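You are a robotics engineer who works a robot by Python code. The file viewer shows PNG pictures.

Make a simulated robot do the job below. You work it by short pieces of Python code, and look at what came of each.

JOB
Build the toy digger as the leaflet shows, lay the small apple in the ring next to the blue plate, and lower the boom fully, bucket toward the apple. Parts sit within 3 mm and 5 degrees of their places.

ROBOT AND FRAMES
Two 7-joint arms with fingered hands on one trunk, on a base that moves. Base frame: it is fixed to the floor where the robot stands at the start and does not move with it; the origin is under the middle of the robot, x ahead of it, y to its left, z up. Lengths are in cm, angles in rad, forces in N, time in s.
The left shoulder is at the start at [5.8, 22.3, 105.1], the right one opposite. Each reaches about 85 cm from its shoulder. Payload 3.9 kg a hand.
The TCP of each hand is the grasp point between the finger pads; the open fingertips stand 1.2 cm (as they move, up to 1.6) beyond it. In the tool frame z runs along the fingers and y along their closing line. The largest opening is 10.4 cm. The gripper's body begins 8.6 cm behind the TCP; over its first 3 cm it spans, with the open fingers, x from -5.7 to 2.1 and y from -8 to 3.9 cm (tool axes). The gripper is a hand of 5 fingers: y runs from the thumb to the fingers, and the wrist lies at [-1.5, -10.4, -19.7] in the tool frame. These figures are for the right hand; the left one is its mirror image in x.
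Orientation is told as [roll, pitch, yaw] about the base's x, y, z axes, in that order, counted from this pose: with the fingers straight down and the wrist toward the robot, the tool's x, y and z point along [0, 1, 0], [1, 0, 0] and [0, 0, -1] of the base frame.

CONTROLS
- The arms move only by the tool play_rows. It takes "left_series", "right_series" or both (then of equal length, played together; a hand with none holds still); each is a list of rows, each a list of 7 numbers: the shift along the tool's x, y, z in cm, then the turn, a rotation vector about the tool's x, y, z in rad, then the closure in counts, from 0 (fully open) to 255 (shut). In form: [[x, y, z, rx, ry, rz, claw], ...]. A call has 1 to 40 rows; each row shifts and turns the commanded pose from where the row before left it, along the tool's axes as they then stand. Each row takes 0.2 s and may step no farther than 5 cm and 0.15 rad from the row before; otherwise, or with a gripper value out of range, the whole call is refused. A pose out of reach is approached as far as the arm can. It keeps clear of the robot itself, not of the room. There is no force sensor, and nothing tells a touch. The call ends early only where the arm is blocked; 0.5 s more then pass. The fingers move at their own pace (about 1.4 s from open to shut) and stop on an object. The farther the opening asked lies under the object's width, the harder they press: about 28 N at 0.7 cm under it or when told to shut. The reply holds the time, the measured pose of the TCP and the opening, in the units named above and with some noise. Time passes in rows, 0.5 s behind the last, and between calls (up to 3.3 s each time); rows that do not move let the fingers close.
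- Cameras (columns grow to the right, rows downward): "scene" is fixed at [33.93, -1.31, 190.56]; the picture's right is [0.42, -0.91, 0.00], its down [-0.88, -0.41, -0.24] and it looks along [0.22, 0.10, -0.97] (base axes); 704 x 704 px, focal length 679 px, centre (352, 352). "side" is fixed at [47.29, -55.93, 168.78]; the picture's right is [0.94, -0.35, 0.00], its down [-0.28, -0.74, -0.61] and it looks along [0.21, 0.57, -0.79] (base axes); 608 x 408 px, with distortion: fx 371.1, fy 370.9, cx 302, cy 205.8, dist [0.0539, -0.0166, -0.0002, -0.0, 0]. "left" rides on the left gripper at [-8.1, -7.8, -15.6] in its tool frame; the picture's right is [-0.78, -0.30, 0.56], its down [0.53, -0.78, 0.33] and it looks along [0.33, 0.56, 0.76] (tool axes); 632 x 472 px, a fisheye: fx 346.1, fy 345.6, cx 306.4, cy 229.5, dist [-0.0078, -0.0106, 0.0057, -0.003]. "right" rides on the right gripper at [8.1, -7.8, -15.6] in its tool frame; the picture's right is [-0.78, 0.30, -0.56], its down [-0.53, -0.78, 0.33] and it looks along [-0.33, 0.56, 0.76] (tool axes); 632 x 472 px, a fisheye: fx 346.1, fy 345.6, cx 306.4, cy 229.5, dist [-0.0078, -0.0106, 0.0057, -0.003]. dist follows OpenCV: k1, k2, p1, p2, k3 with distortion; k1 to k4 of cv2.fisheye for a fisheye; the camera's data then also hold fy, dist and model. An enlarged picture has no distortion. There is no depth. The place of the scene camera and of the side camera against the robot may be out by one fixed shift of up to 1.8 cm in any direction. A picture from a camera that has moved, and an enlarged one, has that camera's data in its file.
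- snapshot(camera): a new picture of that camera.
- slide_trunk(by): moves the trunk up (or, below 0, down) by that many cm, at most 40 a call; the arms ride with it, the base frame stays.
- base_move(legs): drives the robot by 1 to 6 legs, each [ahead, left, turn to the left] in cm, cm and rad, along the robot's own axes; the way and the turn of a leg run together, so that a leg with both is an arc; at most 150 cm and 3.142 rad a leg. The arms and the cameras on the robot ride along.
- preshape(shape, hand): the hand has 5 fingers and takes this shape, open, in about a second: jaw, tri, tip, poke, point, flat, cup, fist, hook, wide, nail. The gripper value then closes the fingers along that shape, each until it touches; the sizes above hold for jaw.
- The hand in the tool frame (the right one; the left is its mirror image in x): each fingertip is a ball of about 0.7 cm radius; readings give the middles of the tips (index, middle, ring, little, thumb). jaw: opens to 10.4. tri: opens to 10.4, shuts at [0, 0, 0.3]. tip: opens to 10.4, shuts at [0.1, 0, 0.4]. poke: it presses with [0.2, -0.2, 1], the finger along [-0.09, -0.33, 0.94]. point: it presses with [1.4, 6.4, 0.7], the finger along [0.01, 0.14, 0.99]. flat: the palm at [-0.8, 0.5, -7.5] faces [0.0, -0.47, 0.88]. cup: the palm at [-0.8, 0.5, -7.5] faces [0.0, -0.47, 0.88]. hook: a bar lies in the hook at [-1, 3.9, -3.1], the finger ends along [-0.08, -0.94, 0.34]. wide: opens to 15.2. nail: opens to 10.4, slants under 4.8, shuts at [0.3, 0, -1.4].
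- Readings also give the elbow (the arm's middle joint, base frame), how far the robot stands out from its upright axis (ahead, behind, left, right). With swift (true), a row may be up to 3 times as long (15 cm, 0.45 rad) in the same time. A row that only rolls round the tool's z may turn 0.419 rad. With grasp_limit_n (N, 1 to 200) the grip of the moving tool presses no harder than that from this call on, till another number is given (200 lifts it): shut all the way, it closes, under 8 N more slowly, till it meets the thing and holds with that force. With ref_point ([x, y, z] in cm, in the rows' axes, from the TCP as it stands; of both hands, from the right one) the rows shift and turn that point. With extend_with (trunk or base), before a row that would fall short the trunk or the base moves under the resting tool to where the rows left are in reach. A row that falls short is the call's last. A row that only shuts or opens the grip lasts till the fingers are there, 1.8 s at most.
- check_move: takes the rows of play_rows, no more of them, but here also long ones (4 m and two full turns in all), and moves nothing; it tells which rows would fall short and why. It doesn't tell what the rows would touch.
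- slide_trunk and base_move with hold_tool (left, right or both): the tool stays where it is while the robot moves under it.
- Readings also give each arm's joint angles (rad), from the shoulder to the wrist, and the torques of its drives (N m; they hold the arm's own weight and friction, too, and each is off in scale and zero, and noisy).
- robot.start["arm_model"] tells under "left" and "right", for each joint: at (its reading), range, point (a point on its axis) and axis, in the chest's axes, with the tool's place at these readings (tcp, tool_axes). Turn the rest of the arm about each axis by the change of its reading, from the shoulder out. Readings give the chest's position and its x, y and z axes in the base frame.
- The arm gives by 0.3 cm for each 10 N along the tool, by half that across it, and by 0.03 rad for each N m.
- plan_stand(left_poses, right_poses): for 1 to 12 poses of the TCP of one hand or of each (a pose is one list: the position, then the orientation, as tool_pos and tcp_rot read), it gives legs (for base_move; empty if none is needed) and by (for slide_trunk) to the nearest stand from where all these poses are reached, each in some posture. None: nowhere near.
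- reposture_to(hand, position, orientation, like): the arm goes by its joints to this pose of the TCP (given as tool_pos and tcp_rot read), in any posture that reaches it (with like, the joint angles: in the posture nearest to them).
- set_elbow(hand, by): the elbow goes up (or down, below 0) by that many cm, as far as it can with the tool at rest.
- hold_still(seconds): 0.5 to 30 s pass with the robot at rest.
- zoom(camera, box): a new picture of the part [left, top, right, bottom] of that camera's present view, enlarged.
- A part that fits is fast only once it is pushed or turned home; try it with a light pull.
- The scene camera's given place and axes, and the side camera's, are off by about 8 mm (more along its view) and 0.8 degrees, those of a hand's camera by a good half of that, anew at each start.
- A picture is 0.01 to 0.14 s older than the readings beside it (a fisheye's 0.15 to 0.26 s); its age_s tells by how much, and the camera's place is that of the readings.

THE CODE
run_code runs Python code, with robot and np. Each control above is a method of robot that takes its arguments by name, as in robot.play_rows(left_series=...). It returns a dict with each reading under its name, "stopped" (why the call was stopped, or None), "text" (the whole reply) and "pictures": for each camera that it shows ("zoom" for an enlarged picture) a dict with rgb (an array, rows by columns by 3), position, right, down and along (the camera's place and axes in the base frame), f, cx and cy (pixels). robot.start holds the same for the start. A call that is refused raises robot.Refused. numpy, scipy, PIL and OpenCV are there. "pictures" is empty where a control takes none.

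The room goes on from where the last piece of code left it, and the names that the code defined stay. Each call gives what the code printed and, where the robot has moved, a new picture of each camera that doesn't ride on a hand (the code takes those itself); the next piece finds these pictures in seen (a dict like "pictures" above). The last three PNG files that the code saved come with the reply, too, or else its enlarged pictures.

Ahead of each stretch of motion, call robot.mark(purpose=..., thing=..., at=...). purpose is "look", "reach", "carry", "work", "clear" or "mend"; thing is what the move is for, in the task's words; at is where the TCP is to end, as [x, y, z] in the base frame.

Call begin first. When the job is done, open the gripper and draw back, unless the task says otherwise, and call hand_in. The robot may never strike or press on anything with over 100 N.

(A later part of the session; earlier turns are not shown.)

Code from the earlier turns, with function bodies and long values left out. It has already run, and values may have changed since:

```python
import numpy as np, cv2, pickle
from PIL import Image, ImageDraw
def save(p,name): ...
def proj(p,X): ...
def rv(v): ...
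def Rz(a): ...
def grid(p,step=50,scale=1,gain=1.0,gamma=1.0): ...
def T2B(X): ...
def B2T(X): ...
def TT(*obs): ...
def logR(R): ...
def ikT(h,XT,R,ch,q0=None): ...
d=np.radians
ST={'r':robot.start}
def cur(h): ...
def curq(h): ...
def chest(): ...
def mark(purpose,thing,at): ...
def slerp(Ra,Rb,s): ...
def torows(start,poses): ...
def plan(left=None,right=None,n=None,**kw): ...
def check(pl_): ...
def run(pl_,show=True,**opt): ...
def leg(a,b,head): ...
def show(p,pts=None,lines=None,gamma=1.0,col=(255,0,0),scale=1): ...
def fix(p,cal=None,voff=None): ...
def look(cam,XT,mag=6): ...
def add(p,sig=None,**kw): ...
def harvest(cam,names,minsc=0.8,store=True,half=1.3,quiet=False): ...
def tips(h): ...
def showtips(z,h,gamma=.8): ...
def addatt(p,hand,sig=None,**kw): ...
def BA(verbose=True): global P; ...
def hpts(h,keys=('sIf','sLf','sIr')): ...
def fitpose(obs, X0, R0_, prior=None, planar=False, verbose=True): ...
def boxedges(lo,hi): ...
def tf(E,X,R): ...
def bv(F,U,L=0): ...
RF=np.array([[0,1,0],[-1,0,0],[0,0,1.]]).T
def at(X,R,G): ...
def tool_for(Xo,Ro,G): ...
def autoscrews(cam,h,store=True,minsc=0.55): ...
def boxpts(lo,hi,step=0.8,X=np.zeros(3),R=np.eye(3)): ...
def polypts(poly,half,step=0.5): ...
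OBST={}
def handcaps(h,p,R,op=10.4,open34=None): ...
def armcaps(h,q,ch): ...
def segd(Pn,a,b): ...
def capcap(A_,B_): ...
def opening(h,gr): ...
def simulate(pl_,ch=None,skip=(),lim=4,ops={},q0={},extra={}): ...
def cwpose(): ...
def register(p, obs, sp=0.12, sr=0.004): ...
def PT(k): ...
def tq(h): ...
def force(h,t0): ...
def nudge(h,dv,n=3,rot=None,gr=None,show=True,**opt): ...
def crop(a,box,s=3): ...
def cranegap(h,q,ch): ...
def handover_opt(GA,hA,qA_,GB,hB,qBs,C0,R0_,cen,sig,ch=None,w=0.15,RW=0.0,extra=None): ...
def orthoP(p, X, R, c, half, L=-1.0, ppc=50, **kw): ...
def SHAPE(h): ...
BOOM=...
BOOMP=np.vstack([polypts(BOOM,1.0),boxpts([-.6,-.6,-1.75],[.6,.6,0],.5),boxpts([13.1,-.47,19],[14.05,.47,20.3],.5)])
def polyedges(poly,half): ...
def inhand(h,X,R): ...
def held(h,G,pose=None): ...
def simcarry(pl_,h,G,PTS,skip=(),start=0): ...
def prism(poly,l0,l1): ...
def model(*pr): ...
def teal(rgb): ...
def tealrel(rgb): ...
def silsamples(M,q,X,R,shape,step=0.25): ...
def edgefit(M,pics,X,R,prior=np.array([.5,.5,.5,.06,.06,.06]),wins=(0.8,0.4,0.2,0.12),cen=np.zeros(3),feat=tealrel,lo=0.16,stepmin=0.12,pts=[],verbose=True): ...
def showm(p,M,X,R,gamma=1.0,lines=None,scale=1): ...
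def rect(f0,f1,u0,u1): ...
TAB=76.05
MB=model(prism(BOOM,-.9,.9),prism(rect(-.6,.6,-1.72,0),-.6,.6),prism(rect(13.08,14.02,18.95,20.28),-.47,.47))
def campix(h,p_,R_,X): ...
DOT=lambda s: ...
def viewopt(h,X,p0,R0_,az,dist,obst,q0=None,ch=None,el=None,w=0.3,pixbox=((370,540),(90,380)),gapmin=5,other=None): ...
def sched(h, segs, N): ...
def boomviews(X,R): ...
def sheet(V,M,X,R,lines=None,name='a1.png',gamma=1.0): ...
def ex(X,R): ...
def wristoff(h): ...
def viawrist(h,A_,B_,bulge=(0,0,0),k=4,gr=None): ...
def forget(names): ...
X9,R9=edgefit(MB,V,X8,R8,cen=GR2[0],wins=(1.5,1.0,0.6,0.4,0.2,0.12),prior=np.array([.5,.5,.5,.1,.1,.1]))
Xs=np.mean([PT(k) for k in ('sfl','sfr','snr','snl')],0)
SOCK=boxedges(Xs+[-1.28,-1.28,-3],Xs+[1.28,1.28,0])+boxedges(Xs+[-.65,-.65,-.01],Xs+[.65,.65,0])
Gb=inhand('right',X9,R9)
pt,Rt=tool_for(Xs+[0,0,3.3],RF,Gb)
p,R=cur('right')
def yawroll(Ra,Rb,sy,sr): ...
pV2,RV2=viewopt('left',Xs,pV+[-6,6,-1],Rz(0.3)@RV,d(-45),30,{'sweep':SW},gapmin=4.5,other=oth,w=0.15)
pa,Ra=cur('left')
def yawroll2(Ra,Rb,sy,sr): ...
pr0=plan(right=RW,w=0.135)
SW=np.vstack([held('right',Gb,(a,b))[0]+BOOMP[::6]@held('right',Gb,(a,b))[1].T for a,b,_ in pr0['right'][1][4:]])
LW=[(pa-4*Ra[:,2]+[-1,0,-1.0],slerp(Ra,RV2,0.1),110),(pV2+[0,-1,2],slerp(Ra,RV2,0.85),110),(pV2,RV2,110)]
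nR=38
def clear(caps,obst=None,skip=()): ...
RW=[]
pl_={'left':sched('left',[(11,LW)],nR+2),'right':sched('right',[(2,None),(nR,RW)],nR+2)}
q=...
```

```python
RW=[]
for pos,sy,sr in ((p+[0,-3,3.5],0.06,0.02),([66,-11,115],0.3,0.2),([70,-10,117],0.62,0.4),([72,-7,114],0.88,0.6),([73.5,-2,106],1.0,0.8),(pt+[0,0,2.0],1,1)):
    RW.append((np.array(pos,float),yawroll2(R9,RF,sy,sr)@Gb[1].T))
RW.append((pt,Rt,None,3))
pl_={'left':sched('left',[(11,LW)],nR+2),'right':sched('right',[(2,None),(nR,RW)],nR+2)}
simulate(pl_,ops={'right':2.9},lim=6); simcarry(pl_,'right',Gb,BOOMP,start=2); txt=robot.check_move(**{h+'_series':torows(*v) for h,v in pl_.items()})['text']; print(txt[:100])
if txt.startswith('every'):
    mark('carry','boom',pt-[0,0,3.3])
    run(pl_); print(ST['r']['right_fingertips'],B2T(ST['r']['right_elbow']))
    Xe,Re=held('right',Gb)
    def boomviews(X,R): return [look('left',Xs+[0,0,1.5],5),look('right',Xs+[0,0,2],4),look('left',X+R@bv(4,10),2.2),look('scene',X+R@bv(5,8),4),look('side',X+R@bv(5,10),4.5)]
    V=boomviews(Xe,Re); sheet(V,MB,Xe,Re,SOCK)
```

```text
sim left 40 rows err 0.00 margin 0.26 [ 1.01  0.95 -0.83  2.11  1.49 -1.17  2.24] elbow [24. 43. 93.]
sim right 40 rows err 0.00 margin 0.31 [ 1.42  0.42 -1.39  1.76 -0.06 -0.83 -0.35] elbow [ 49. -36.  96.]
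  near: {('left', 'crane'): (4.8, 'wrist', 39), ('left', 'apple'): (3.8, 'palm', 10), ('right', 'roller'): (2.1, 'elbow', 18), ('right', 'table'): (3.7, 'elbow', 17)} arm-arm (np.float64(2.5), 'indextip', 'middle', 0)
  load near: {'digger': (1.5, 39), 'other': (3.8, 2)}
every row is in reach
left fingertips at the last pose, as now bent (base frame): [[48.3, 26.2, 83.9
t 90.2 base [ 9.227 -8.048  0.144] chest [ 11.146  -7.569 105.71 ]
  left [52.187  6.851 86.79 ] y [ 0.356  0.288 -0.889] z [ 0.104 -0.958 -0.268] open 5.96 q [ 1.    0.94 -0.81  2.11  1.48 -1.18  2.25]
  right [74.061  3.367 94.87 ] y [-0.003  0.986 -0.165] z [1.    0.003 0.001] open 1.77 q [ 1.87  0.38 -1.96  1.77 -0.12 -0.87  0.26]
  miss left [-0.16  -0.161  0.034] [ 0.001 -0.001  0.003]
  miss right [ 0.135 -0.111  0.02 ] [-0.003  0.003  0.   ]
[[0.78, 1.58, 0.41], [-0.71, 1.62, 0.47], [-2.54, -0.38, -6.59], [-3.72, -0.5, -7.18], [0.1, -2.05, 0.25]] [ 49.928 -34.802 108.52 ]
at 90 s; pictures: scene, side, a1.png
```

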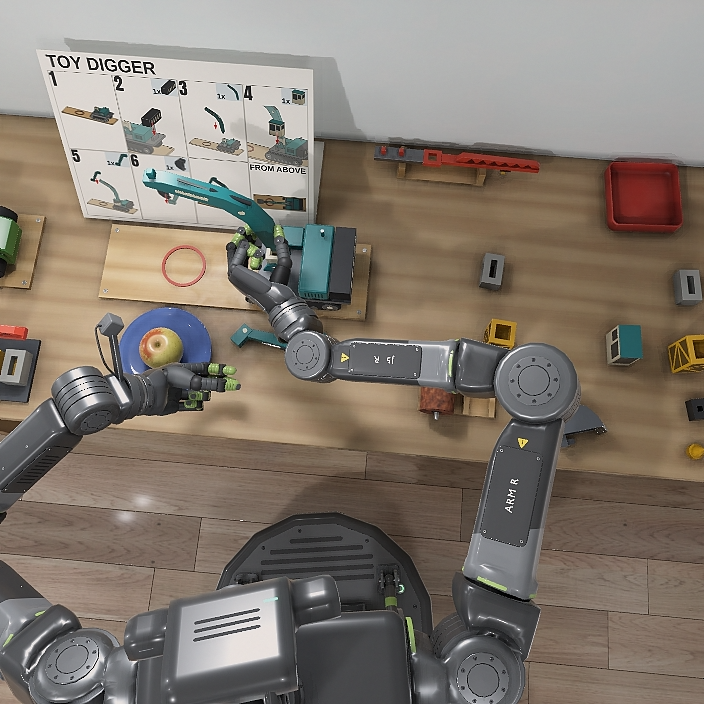

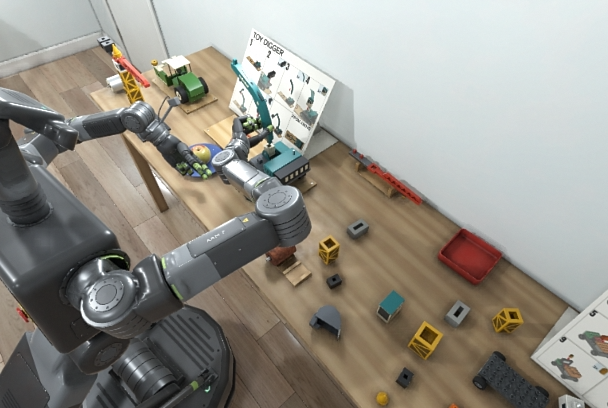

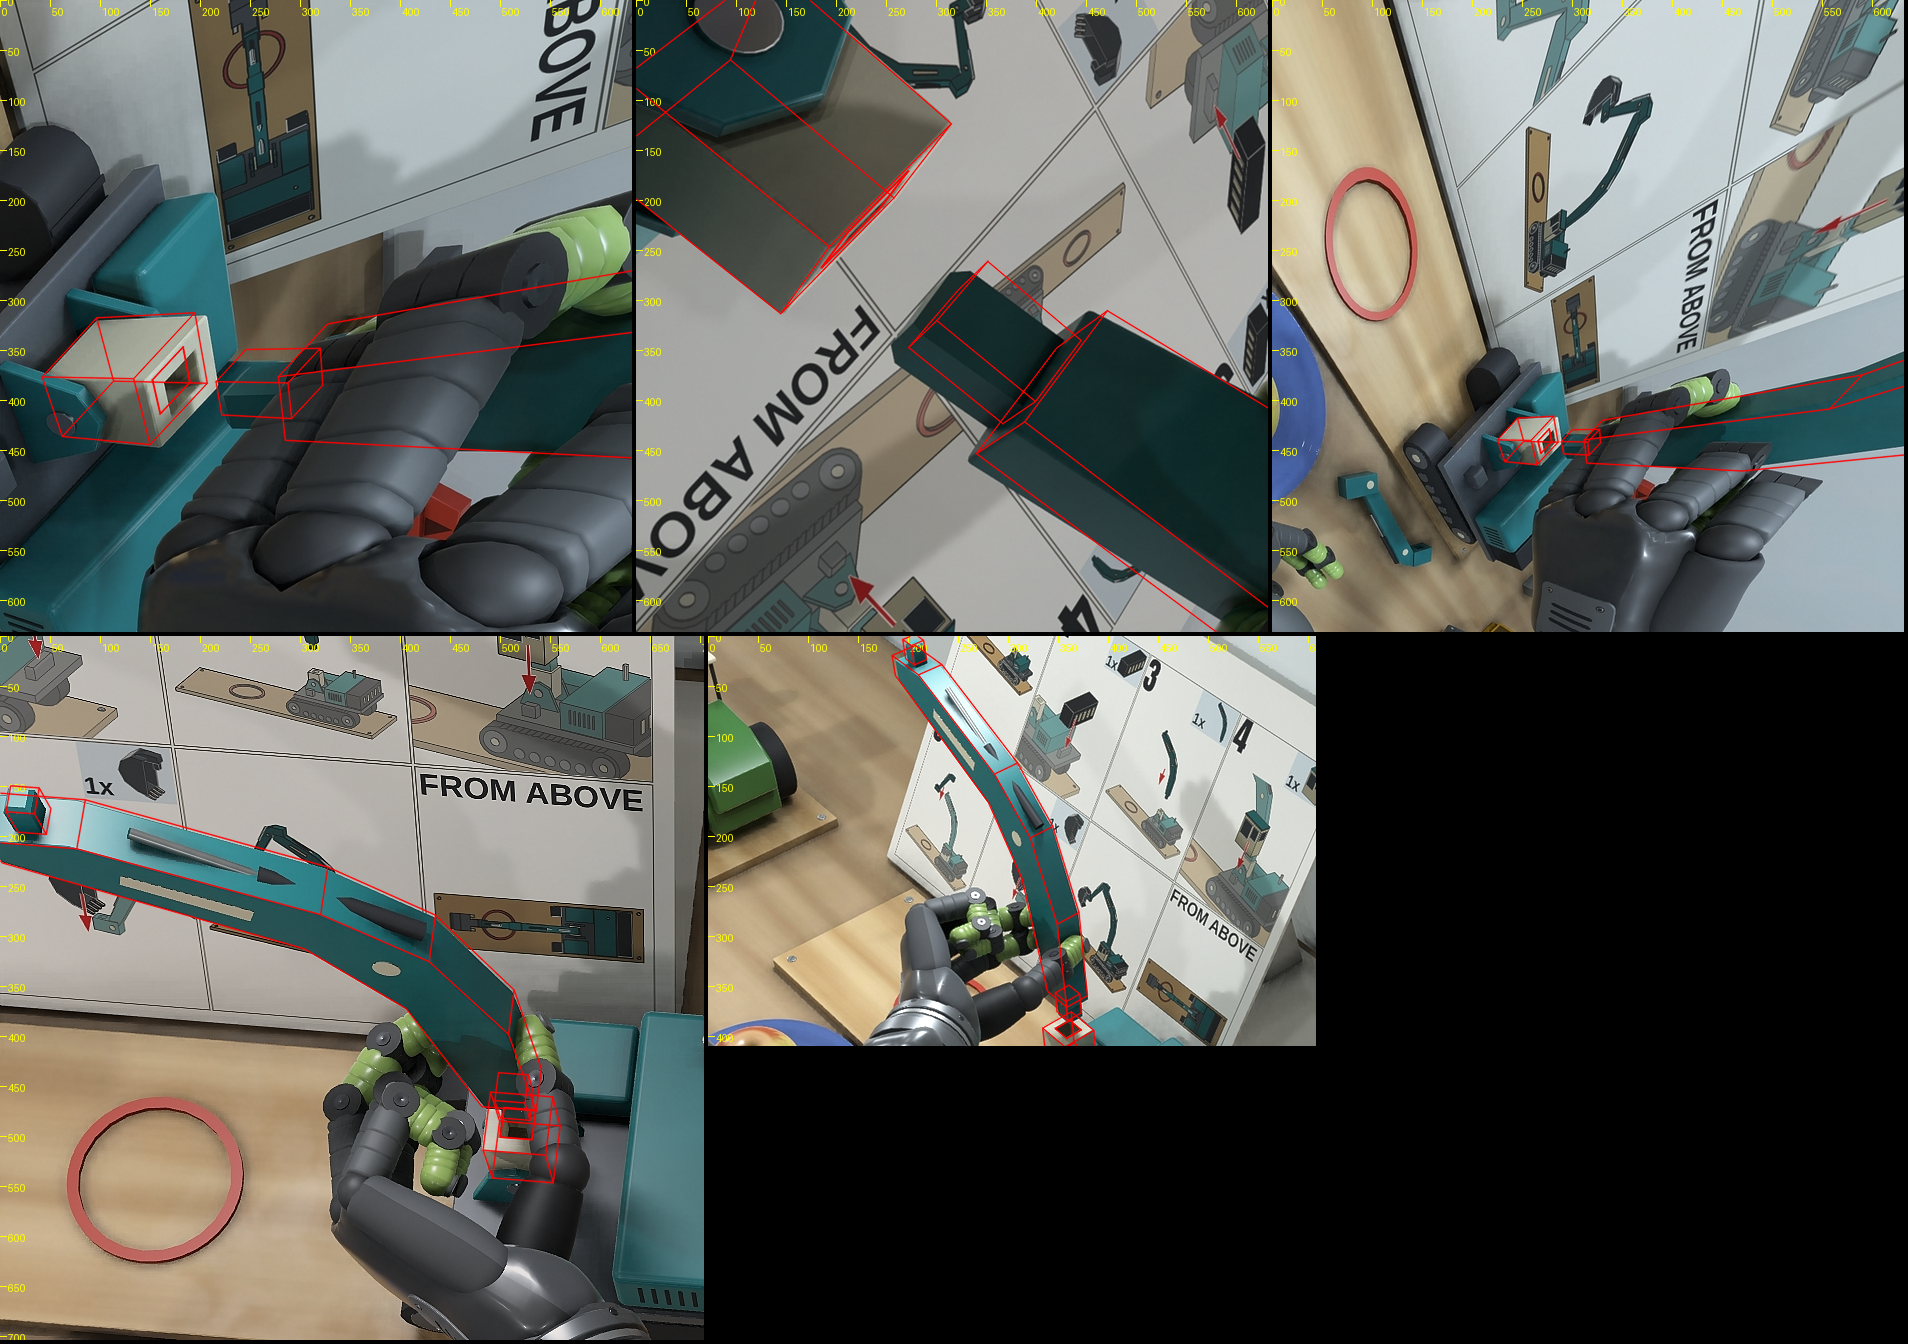

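```python
import glob, time
import re
SRC=''.join(open(f).read()+'\n' for f in sorted(glob.glob('lib*.py'),key=lambda s:(len(s),s)))
def src(*names):
    for n in names:
        ms=list(re.finditer(r'^def '+n+r'\(.*?(?=^\S|\Z)',SRC,re.S|re.M))
        print(ms[-1].group(0).rstrip() if ms else '?? '+n)
src('plan','sched','check','run','go','grip','nudge','force','cur','upd','status','mark')
```

```text
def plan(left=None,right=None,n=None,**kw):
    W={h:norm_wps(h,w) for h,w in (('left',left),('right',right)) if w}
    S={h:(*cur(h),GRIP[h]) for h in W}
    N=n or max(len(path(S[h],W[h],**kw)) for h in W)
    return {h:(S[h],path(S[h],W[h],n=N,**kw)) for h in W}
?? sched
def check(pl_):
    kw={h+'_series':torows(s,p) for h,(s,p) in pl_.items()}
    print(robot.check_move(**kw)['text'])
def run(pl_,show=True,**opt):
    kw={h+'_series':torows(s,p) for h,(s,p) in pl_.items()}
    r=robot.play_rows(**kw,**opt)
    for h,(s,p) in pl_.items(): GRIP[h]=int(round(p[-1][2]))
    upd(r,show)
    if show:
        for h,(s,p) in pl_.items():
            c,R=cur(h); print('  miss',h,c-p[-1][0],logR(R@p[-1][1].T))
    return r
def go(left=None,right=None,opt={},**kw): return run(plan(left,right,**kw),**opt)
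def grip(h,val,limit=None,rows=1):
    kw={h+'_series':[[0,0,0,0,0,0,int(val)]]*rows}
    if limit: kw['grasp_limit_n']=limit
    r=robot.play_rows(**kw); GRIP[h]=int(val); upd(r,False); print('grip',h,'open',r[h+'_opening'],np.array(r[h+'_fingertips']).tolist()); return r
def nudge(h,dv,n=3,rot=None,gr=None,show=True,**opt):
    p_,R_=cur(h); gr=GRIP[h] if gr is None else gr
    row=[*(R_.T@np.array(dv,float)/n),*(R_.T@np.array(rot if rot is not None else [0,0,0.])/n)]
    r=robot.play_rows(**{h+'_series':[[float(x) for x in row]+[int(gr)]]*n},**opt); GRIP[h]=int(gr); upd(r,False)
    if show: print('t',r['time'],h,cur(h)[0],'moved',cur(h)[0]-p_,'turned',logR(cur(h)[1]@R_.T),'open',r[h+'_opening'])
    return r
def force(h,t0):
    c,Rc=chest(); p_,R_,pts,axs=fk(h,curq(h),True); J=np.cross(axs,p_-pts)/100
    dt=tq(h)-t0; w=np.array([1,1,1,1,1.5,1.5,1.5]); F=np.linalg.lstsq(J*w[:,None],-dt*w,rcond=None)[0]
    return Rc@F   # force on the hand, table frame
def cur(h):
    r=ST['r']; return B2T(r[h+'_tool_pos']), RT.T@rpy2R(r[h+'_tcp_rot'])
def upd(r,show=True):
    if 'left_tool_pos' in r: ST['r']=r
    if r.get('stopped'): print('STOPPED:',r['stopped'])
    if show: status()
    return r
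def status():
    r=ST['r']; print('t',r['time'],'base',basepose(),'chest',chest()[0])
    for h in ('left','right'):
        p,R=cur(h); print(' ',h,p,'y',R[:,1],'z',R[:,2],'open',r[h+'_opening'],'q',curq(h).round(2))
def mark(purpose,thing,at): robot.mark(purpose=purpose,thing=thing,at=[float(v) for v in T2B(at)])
at 90 s; pictures: none, as the robot has not moved
```

```python
src('look','fix','register','boomviews','show','held','inhand','at','tool_for','down','frame','TT','TZ','fitpose','ortho','orthoP','save','hcat','vcat','sheet','leg')
```

```text
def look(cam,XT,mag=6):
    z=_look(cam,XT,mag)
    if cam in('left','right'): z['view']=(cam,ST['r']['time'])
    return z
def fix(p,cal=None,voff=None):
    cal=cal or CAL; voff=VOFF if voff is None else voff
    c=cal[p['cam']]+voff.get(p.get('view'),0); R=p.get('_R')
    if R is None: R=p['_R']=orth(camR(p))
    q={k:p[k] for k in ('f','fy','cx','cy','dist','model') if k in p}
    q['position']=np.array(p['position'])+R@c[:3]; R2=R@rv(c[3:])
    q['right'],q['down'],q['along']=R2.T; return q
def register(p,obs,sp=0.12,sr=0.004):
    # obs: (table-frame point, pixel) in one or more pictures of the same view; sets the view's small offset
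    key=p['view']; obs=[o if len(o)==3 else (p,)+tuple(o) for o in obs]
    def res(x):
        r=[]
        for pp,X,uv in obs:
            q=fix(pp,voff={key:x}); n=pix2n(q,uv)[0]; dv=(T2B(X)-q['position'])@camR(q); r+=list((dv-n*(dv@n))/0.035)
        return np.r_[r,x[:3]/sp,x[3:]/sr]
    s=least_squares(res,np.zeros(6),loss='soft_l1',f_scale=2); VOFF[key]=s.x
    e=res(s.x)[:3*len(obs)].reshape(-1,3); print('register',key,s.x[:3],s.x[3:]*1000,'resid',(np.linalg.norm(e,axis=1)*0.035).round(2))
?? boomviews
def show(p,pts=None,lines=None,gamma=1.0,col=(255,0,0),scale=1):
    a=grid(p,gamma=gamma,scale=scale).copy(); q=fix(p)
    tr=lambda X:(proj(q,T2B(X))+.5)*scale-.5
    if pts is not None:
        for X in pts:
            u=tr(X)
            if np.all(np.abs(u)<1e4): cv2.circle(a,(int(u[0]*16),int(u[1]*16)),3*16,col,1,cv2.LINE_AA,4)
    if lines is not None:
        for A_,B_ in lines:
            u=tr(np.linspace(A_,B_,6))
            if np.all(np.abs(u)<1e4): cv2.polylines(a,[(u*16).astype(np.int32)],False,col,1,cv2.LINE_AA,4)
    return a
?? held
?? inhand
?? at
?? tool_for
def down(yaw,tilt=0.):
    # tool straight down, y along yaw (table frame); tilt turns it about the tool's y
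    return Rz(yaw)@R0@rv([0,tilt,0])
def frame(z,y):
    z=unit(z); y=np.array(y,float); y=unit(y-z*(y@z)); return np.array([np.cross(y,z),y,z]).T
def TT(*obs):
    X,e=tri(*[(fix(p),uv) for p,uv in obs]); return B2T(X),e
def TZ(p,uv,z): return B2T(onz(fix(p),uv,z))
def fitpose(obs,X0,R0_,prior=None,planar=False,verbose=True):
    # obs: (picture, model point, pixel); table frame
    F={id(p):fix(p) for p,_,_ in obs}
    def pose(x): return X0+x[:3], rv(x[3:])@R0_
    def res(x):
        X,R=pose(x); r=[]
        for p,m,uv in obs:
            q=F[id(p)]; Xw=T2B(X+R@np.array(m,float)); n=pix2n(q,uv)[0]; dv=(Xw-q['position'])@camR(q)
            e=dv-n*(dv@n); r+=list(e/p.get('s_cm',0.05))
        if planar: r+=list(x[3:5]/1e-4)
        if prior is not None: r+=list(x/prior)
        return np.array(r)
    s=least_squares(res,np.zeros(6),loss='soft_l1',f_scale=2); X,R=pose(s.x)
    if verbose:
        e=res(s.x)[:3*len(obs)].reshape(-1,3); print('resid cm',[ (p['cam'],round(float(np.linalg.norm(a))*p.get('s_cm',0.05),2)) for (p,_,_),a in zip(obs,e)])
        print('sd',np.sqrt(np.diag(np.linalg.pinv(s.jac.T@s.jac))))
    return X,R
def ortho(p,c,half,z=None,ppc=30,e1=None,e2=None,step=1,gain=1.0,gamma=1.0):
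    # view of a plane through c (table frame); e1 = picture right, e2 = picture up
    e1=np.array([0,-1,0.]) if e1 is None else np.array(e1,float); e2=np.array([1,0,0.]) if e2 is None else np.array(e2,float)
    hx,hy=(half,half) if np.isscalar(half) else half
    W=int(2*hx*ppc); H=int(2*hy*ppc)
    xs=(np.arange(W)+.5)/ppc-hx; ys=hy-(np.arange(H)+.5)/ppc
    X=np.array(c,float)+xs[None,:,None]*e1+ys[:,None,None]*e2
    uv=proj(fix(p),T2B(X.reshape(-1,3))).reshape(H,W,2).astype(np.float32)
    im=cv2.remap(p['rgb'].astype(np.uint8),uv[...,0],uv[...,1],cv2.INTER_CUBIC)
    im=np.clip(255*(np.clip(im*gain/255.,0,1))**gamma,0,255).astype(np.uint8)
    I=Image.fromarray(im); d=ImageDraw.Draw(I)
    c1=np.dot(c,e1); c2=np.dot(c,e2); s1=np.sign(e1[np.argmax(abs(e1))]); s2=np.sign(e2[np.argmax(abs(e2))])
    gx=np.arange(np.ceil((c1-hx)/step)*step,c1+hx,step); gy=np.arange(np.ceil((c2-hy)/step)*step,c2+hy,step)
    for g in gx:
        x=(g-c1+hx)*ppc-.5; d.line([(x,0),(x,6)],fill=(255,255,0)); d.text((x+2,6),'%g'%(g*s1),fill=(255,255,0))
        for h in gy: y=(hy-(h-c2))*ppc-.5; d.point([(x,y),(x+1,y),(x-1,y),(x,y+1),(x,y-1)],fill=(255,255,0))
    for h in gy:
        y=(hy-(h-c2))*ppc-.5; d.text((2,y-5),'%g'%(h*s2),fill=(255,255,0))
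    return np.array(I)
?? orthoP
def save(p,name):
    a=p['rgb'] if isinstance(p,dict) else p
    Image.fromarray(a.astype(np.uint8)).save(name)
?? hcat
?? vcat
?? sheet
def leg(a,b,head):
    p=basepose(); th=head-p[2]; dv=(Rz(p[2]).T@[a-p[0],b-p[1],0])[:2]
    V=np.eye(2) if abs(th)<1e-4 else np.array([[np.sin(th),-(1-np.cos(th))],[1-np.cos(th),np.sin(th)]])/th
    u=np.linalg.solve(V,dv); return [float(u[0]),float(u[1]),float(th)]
at 90 s; pictures: none, as the robot has not moved
```

```python
import inspect
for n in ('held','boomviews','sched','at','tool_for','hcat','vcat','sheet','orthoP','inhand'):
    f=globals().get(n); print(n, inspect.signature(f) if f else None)
Xe,Re=held('right',Gb); print(Xe,Re, logR(Re@RF.T))
V=boomviews(Xe,Re)
print([ (p['cam'],p['rgb'].shape,p.get('view')) for p in V])
save(showm(V[0],MB,Xe,Re,lines=SOCK),'a.png'); save(showm(V[1],MB,Xe,Re,lines=SOCK),'b.png'); save(showm(V[2],MB,Xe,Re,lines=SOCK),'c.png')
print(BOOM if len(str(BOOM))<1500 else str(BOOM)[:1500])
print(SOCK)
```

```text
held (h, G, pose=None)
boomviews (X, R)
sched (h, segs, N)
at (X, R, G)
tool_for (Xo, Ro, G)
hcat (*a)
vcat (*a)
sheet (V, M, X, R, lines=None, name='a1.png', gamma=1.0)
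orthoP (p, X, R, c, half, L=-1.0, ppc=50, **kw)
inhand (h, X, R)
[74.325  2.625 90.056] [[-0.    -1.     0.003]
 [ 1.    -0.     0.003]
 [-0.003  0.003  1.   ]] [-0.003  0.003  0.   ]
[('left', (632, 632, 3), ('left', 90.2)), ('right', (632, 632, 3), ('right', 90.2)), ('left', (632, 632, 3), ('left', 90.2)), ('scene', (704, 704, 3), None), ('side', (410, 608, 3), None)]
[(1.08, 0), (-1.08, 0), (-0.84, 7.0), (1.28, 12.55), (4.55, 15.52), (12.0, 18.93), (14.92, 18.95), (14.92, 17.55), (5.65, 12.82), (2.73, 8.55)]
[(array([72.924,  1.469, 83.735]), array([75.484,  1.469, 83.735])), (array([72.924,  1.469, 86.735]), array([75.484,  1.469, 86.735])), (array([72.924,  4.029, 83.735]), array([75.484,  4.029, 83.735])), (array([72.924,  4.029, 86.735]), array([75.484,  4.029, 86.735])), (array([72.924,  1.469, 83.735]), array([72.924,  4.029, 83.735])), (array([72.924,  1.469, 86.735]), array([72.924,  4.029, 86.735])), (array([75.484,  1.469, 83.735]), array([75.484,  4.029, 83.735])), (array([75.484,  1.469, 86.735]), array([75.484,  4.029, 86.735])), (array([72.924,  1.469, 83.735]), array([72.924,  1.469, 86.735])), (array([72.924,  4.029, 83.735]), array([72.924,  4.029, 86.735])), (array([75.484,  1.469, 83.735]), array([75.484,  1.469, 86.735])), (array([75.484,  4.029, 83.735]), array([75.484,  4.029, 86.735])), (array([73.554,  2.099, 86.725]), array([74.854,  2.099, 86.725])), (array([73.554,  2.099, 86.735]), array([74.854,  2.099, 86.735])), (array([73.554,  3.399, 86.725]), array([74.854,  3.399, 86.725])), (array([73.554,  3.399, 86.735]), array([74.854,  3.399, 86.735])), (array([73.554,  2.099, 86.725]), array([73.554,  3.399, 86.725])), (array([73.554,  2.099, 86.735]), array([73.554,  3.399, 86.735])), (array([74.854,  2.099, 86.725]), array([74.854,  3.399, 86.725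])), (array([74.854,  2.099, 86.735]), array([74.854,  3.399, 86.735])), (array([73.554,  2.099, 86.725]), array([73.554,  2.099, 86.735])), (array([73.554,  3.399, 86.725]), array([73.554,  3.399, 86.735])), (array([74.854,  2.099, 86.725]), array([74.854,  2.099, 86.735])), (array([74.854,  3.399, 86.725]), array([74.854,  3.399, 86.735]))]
at 90 s; pictures: a.png, b.png, c.png
```

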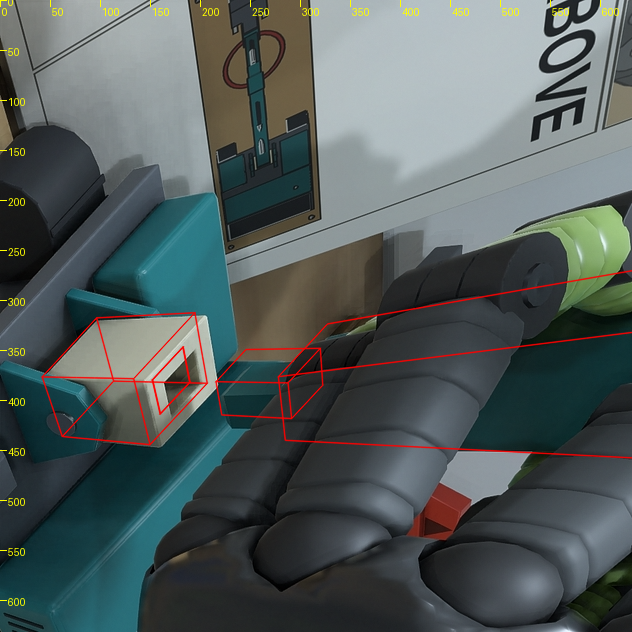

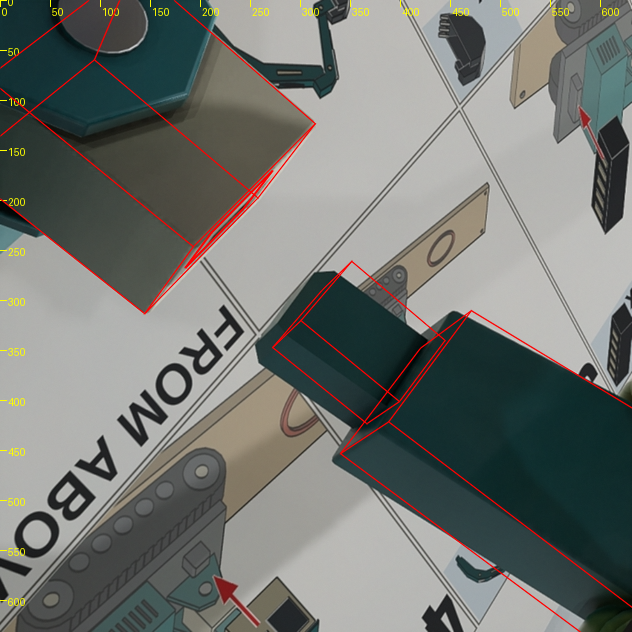

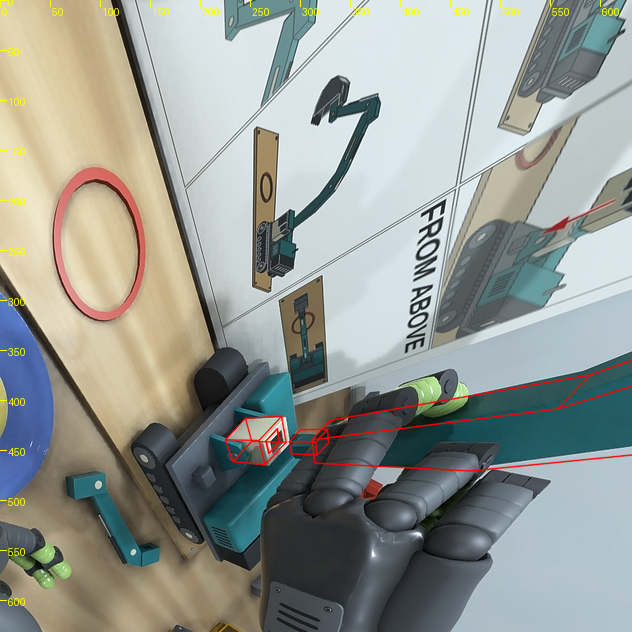

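```python
def crop(p,box,s=4,gamma=1.0,lines=None):
    a=show(p,None,lines,gamma=gamma,scale=s) if lines is not None else grid(p,gamma=gamma,scale=s)
    l,t,r,b=box; I=Image.fromarray(a[int(t*s):int(b*s),int(l*s):int(r*s)].copy()); dr=ImageDraw.Draw(I)
    st=10 if (r-l)<200 else 20
    for x in range(int(np.ceil(l/st))*st,int(r),st):
        X=(x+.5-l)*s-.5; dr.line([(X,0),(X,8)],fill=(255,255,0)); dr.text((X+2,8),str(x),fill=(255,255,0))
    for y in range(int(np.ceil(t/st))*st,int(b),st):
        Y=(y+.5-t)*s-.5; dr.line([(0,Y),(8,Y)],fill=(255,255,0)); dr.text((10,Y-5),str(y),fill=(255,255,0))
    return np.array(I)
save(crop(V[0],(80,290,330,470),4),'a.png')
save(crop(V[1],(120,100,500,490),2.5 if False else 2,gamma=0.6),'b.png')
q=fix(V[0])
for sa in (-1,1):
    for sb in (-1,1):
        X=Xs+np.array([1.28*sa,1.28*sb,0]); print(sa,sb,proj(q,T2B(X)),proj(fix(V[1]),T2B(X)))
        X=Xs+np.array([.65*sa,.65*sb,0]); print('   hole',proj(q,T2B(X)))
```

```text
-1 -1 [149.567 444.165] [192.883 246.247]
   hole [160.013 413.42 ]
-1 1 [133.221 378.192] [314.808 123.204]
   hole [152.207 379.379]
1 -1 [206.798 382.794] [144.272 313.244]
   hole [189.542 381.715]
1 1 [194.382 312.26 ] [257.539 197.463]
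   hole [182.749 346.5  ]
at 90 s; pictures: a.png, b.png
```

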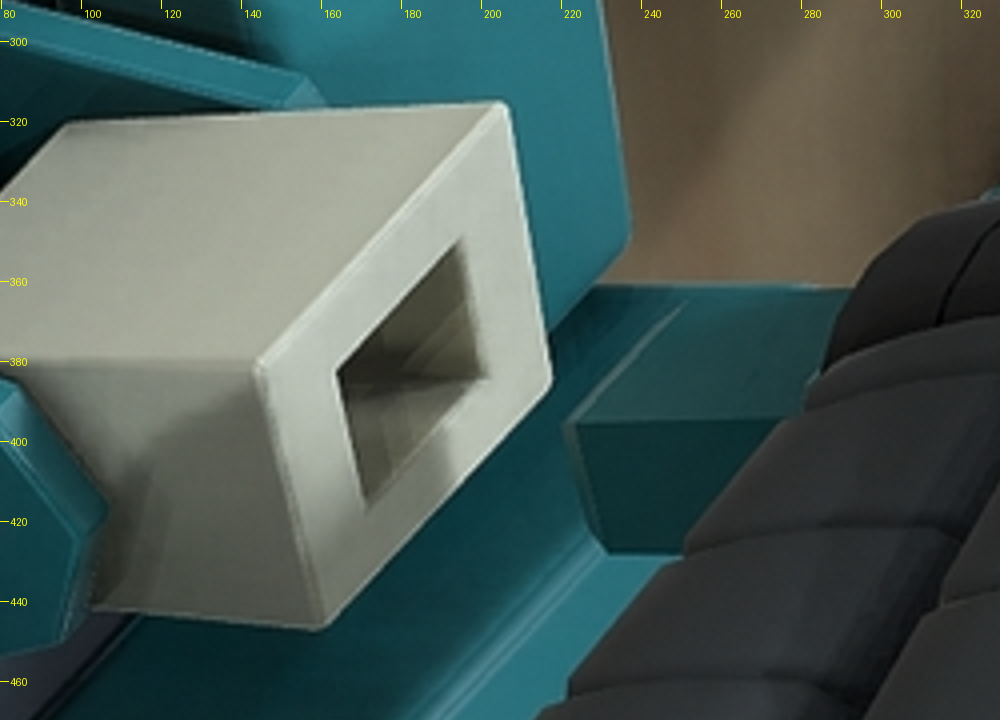

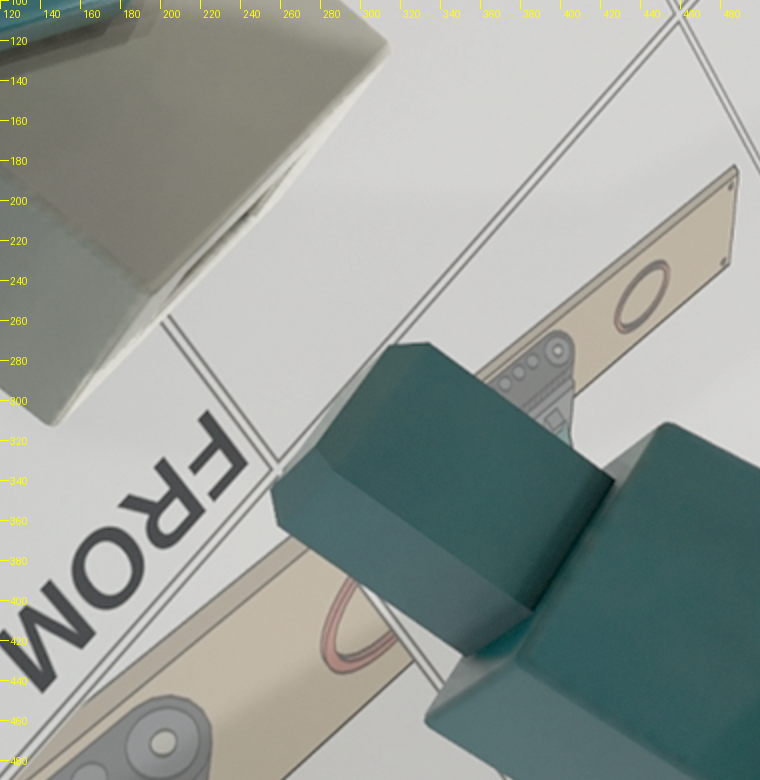

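```python
S_=lambda sa,sb,h=1.28: Xs+np.array([h*sa,h*sb,0])
register(V[0],[(S_(-1,-1),(160,447.5)),(S_(-1,1),(144,381.5)),(S_(1,-1),(217.5,385.5)),(S_(1,1),(205.5,315)),(S_(-1,-1,.65),(171,417)),(S_(-1,1,.65),(163.5,382.5)),(S_(1,-1,.65),(201,384)),(S_(1,1,.65),(194.5,349))])
register(V[1],[(S_(-1,1),(315,122.5)),(S_(1,-1),(145,313.5)),(S_(-1,-1),(194,247.5))])
print('tri chamfer start (-a,+b)',TT((V[0],(224.5,395.5)),(V[1],(334,271))),'(-a,-b)',TT((V[0],(231.5,428)),(V[1],(280,325))))
obs=[(V[1],bv(.6,0,.6),(427,340)),(V[1],bv(-.6,0,.6),(387,405)),(V[1],bv(-.6,0,-.6),(354,428)),(V[1],bv(.6,-1.72,.6),(334,271)),(V[1],bv(-.6,-1.72,.6),(280,325)),(V[1],bv(-.6,-1.72,-.6),(259,362)),
 (V[0],bv(.6,-1.72,.6),(224.5,395.5)),(V[0],bv(-.6,-1.72,.6),(231.5,428)),(V[1],bv(1.08,0,.9),(453,310)),(V[1],bv(-1.08,0,.9),(378,429)),(V[1],bv(-1.08,0,-.9),(332,460))]
Xf,Rf=fitpose(obs,Xe,Re,prior=np.array([.5,.5,.5,.05,.05,.05])); print(Xf,Xf-Xs,np.degrees(logR(Rf@RF.T)))
Xg,Rg=edgefit(MB,V,Xf,Rf,pts=obs,wins=(0.4,0.2,0.12)); print(Xg,Xg-Xs,np.degrees(logR(Rg@RF.T)))
sheet(V,MB,Xg,Rg,lines=SOCK)
```

```text
register ('left', 90.2) [-0.126 -0.083  0.059] [ 1.137 -4.251 -2.088] resid [0.   0.01 0.01 0.01 0.02 0.01 0.02 0.01]
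register ('right', 90.2) [-0.009 -0.005  0.004] [-0.219 -0.098  0.306] resid [0.01 0.   0.01]
tri chamfer start (-a,+b) (array([73.663,  2.88 , 88.246]), array([0.01, 0.01])) (-a,-b) (array([73.66 ,  1.706, 88.23 ]), array([0.071, 0.071]))
resid cm [('right', 0.05), ('right', 0.03), ('right', 0.04), ('right', 0.06), ('right', 0.09), ('right', 0.06), ('left', 0.08), ('left', 0.05), ('right', 0.03), ('right', 0.0), ('right', 0.03)]
sd [0.054 0.033 0.018 0.019 0.024 0.025]
[74.258  2.405 89.935] [ 0.054 -0.343  3.199] [-3.564 -0.614  0.02 ]
fit shift [ 0.13   0.07  -0.018] turn deg [ 0.865  0.789 -1.765] [('left', 13, 0.02), ('right', 51, 0.04), ('left', 37, 0.073), ('scene', 181, 0.043), ('side', 195, 0.034)]
   sd [0.016 0.011 0.01 ] [0.135 0.119 0.097]
[74.388  2.476 89.917] [ 0.184 -0.273  3.181] [-2.708  0.23  -1.724]
at 90 s; pictures: a1.png
```

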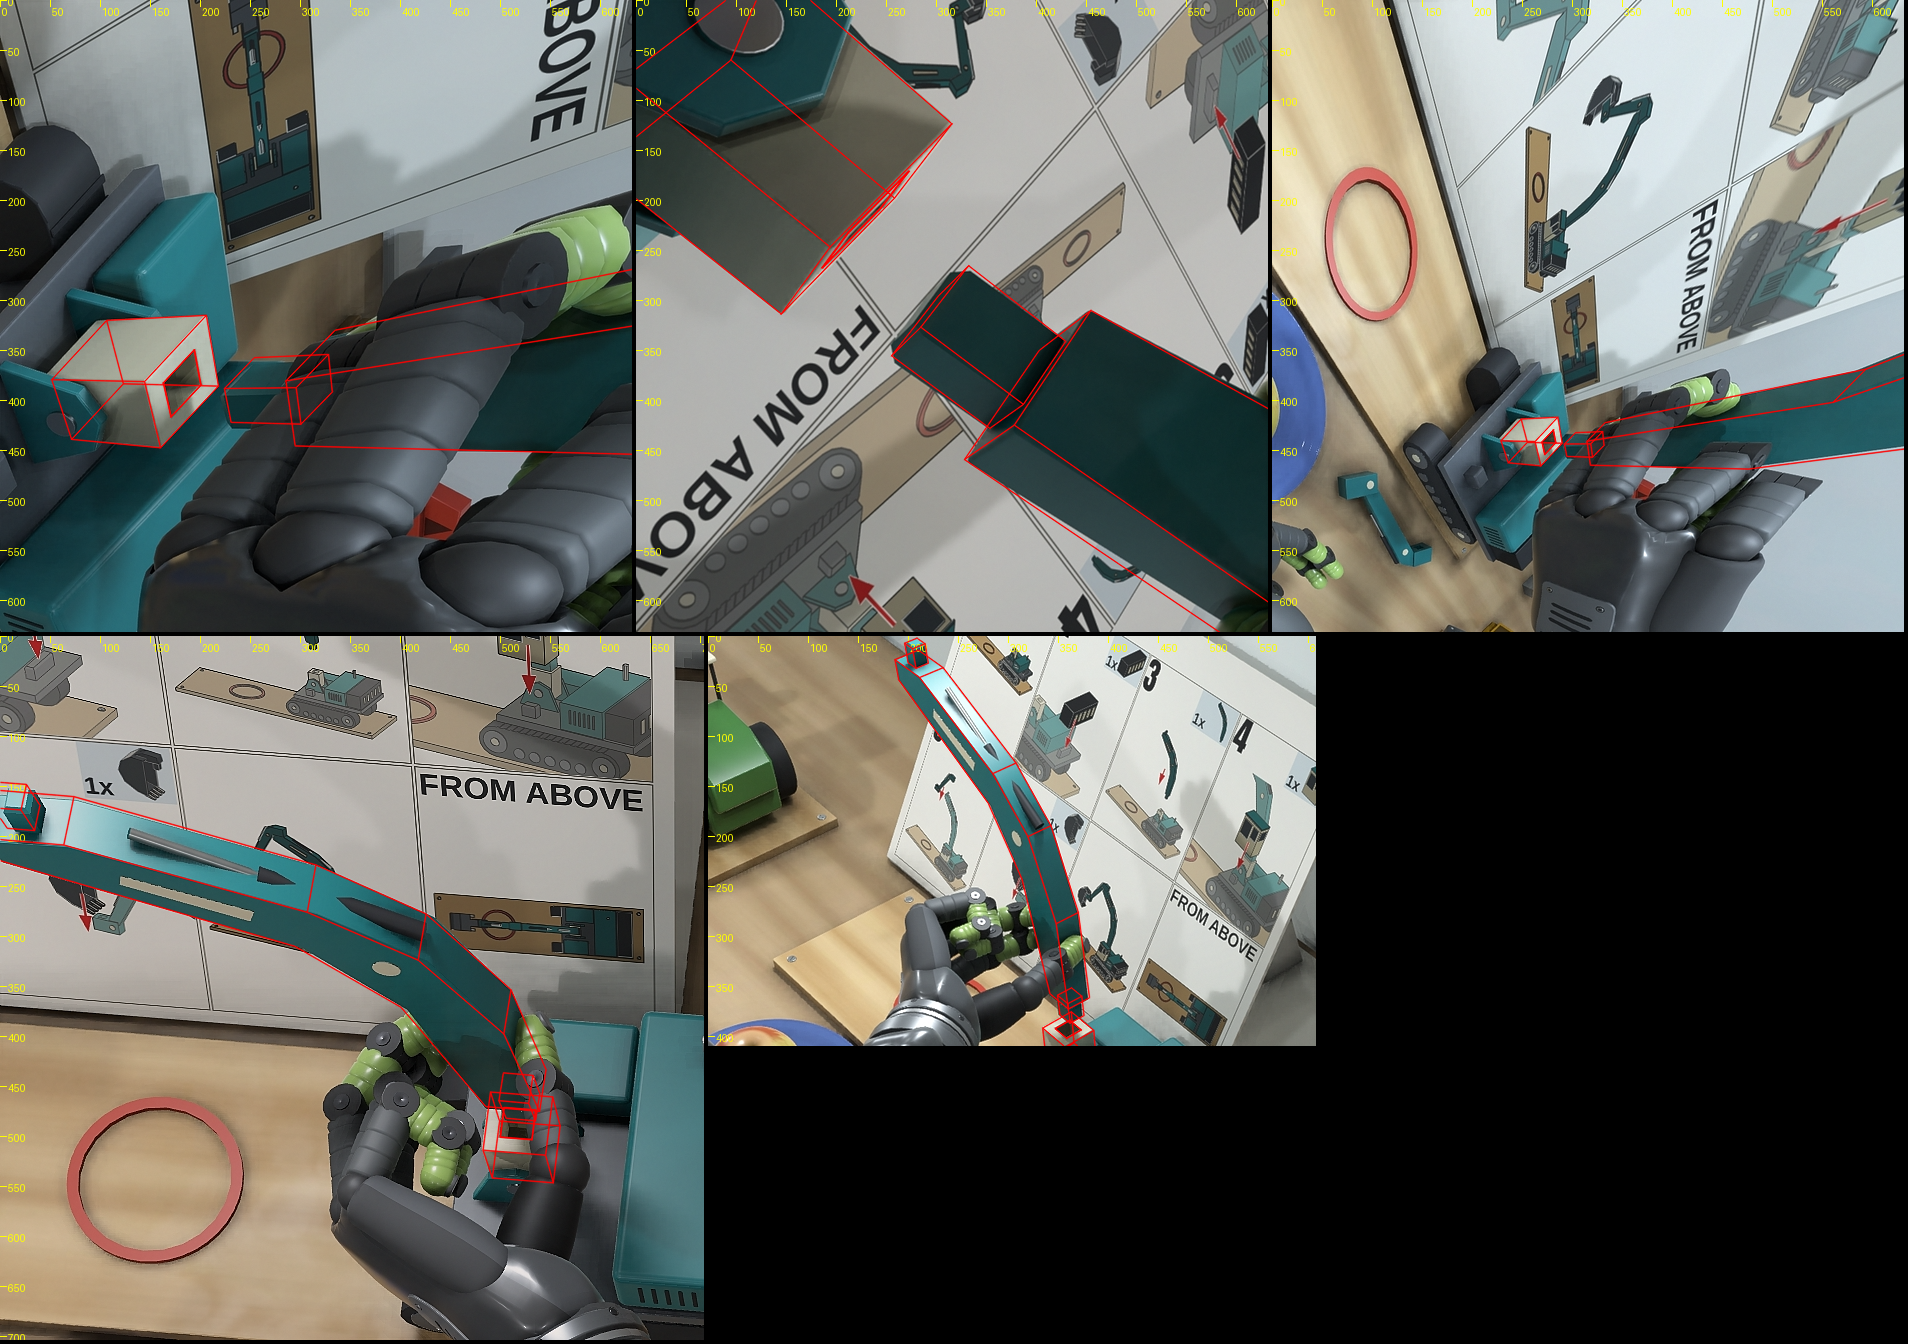

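```python
tipm=bv(0,-1.72,0)
Rn=rv(d([-2.8,0.1,-1.3]))@RF; Xn=np.array([74.30,2.33,88.23])-Rn@tipm
Gb=inhand('right',Xn,Rn)
Xt=Xs+np.array([0,0,2.33])
pT,RT_=tool_for(Xt,RF,Gb); print(pT,cur('right')[0],np.degrees(logR(RT_@cur('right')[1].T)))
pl_=plan(right=[(pT,RT_,255)],n=4); simulate(pl_,ops={'right':2.6}); check(pl_)
mark('carry','boom',tool_for(Xs,RF,Gb)[0])
run(pl_)
Xe,Re=held('right',Gb); print(Xe-Xs,np.degrees(logR(Re@RF.T)))
V=boomviews(Xe,Re); sheet(V,MB,Xe,Re,lines=SOCK)
save(crop(V[0],(80,270,330,470),4),'b.png')
```

```text
[73.933  3.454 94.027] [74.061  3.367 94.87 ] [ 2.8 -0.1  1.3]
sim right 4 rows err 0.00 margin 0.75 [ 1.37  0.43 -1.38  1.76 -0.13 -0.77 -0.29] elbow [ 48. -37.  95.]
  near: {} arm-arm (np.float64(8.0), 'thumbtip', 'wrist', 3)
every row is in reach
right fingertips at the last pose, as now bent (base frame): [[67.8, 30.6, 92.9], [67.6, 30.9, 94.4], [61.8, 26.5, 96.4], [61.4, 26.4, 97.6], [69.0, 27.2, 94.0]]
t 91.3 base [ 9.227 -8.048  0.144] chest [ 11.15  -7.56 105.71]
  left [52.178  6.855 86.79 ] y [ 0.356  0.288 -0.889] z [ 0.104 -0.958 -0.268] open 5.96 q [ 1.    0.94 -0.81  2.11  1.48 -1.18  2.25]
  right [73.839  3.545 93.85 ] y [-0.025  0.993 -0.118] z [1.    0.025 0.002] open 1.77 q [ 1.82  0.4  -1.94  1.77 -0.21 -0.86  0.31]
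  miss right [-0.094  0.091 -0.177] [-0.001  0.001 -0.001]
[-0.101  0.087  2.153] [-0.05   0.081 -0.03 ]
at 91 s; pictures: scene, side, a1.png, b.png
```

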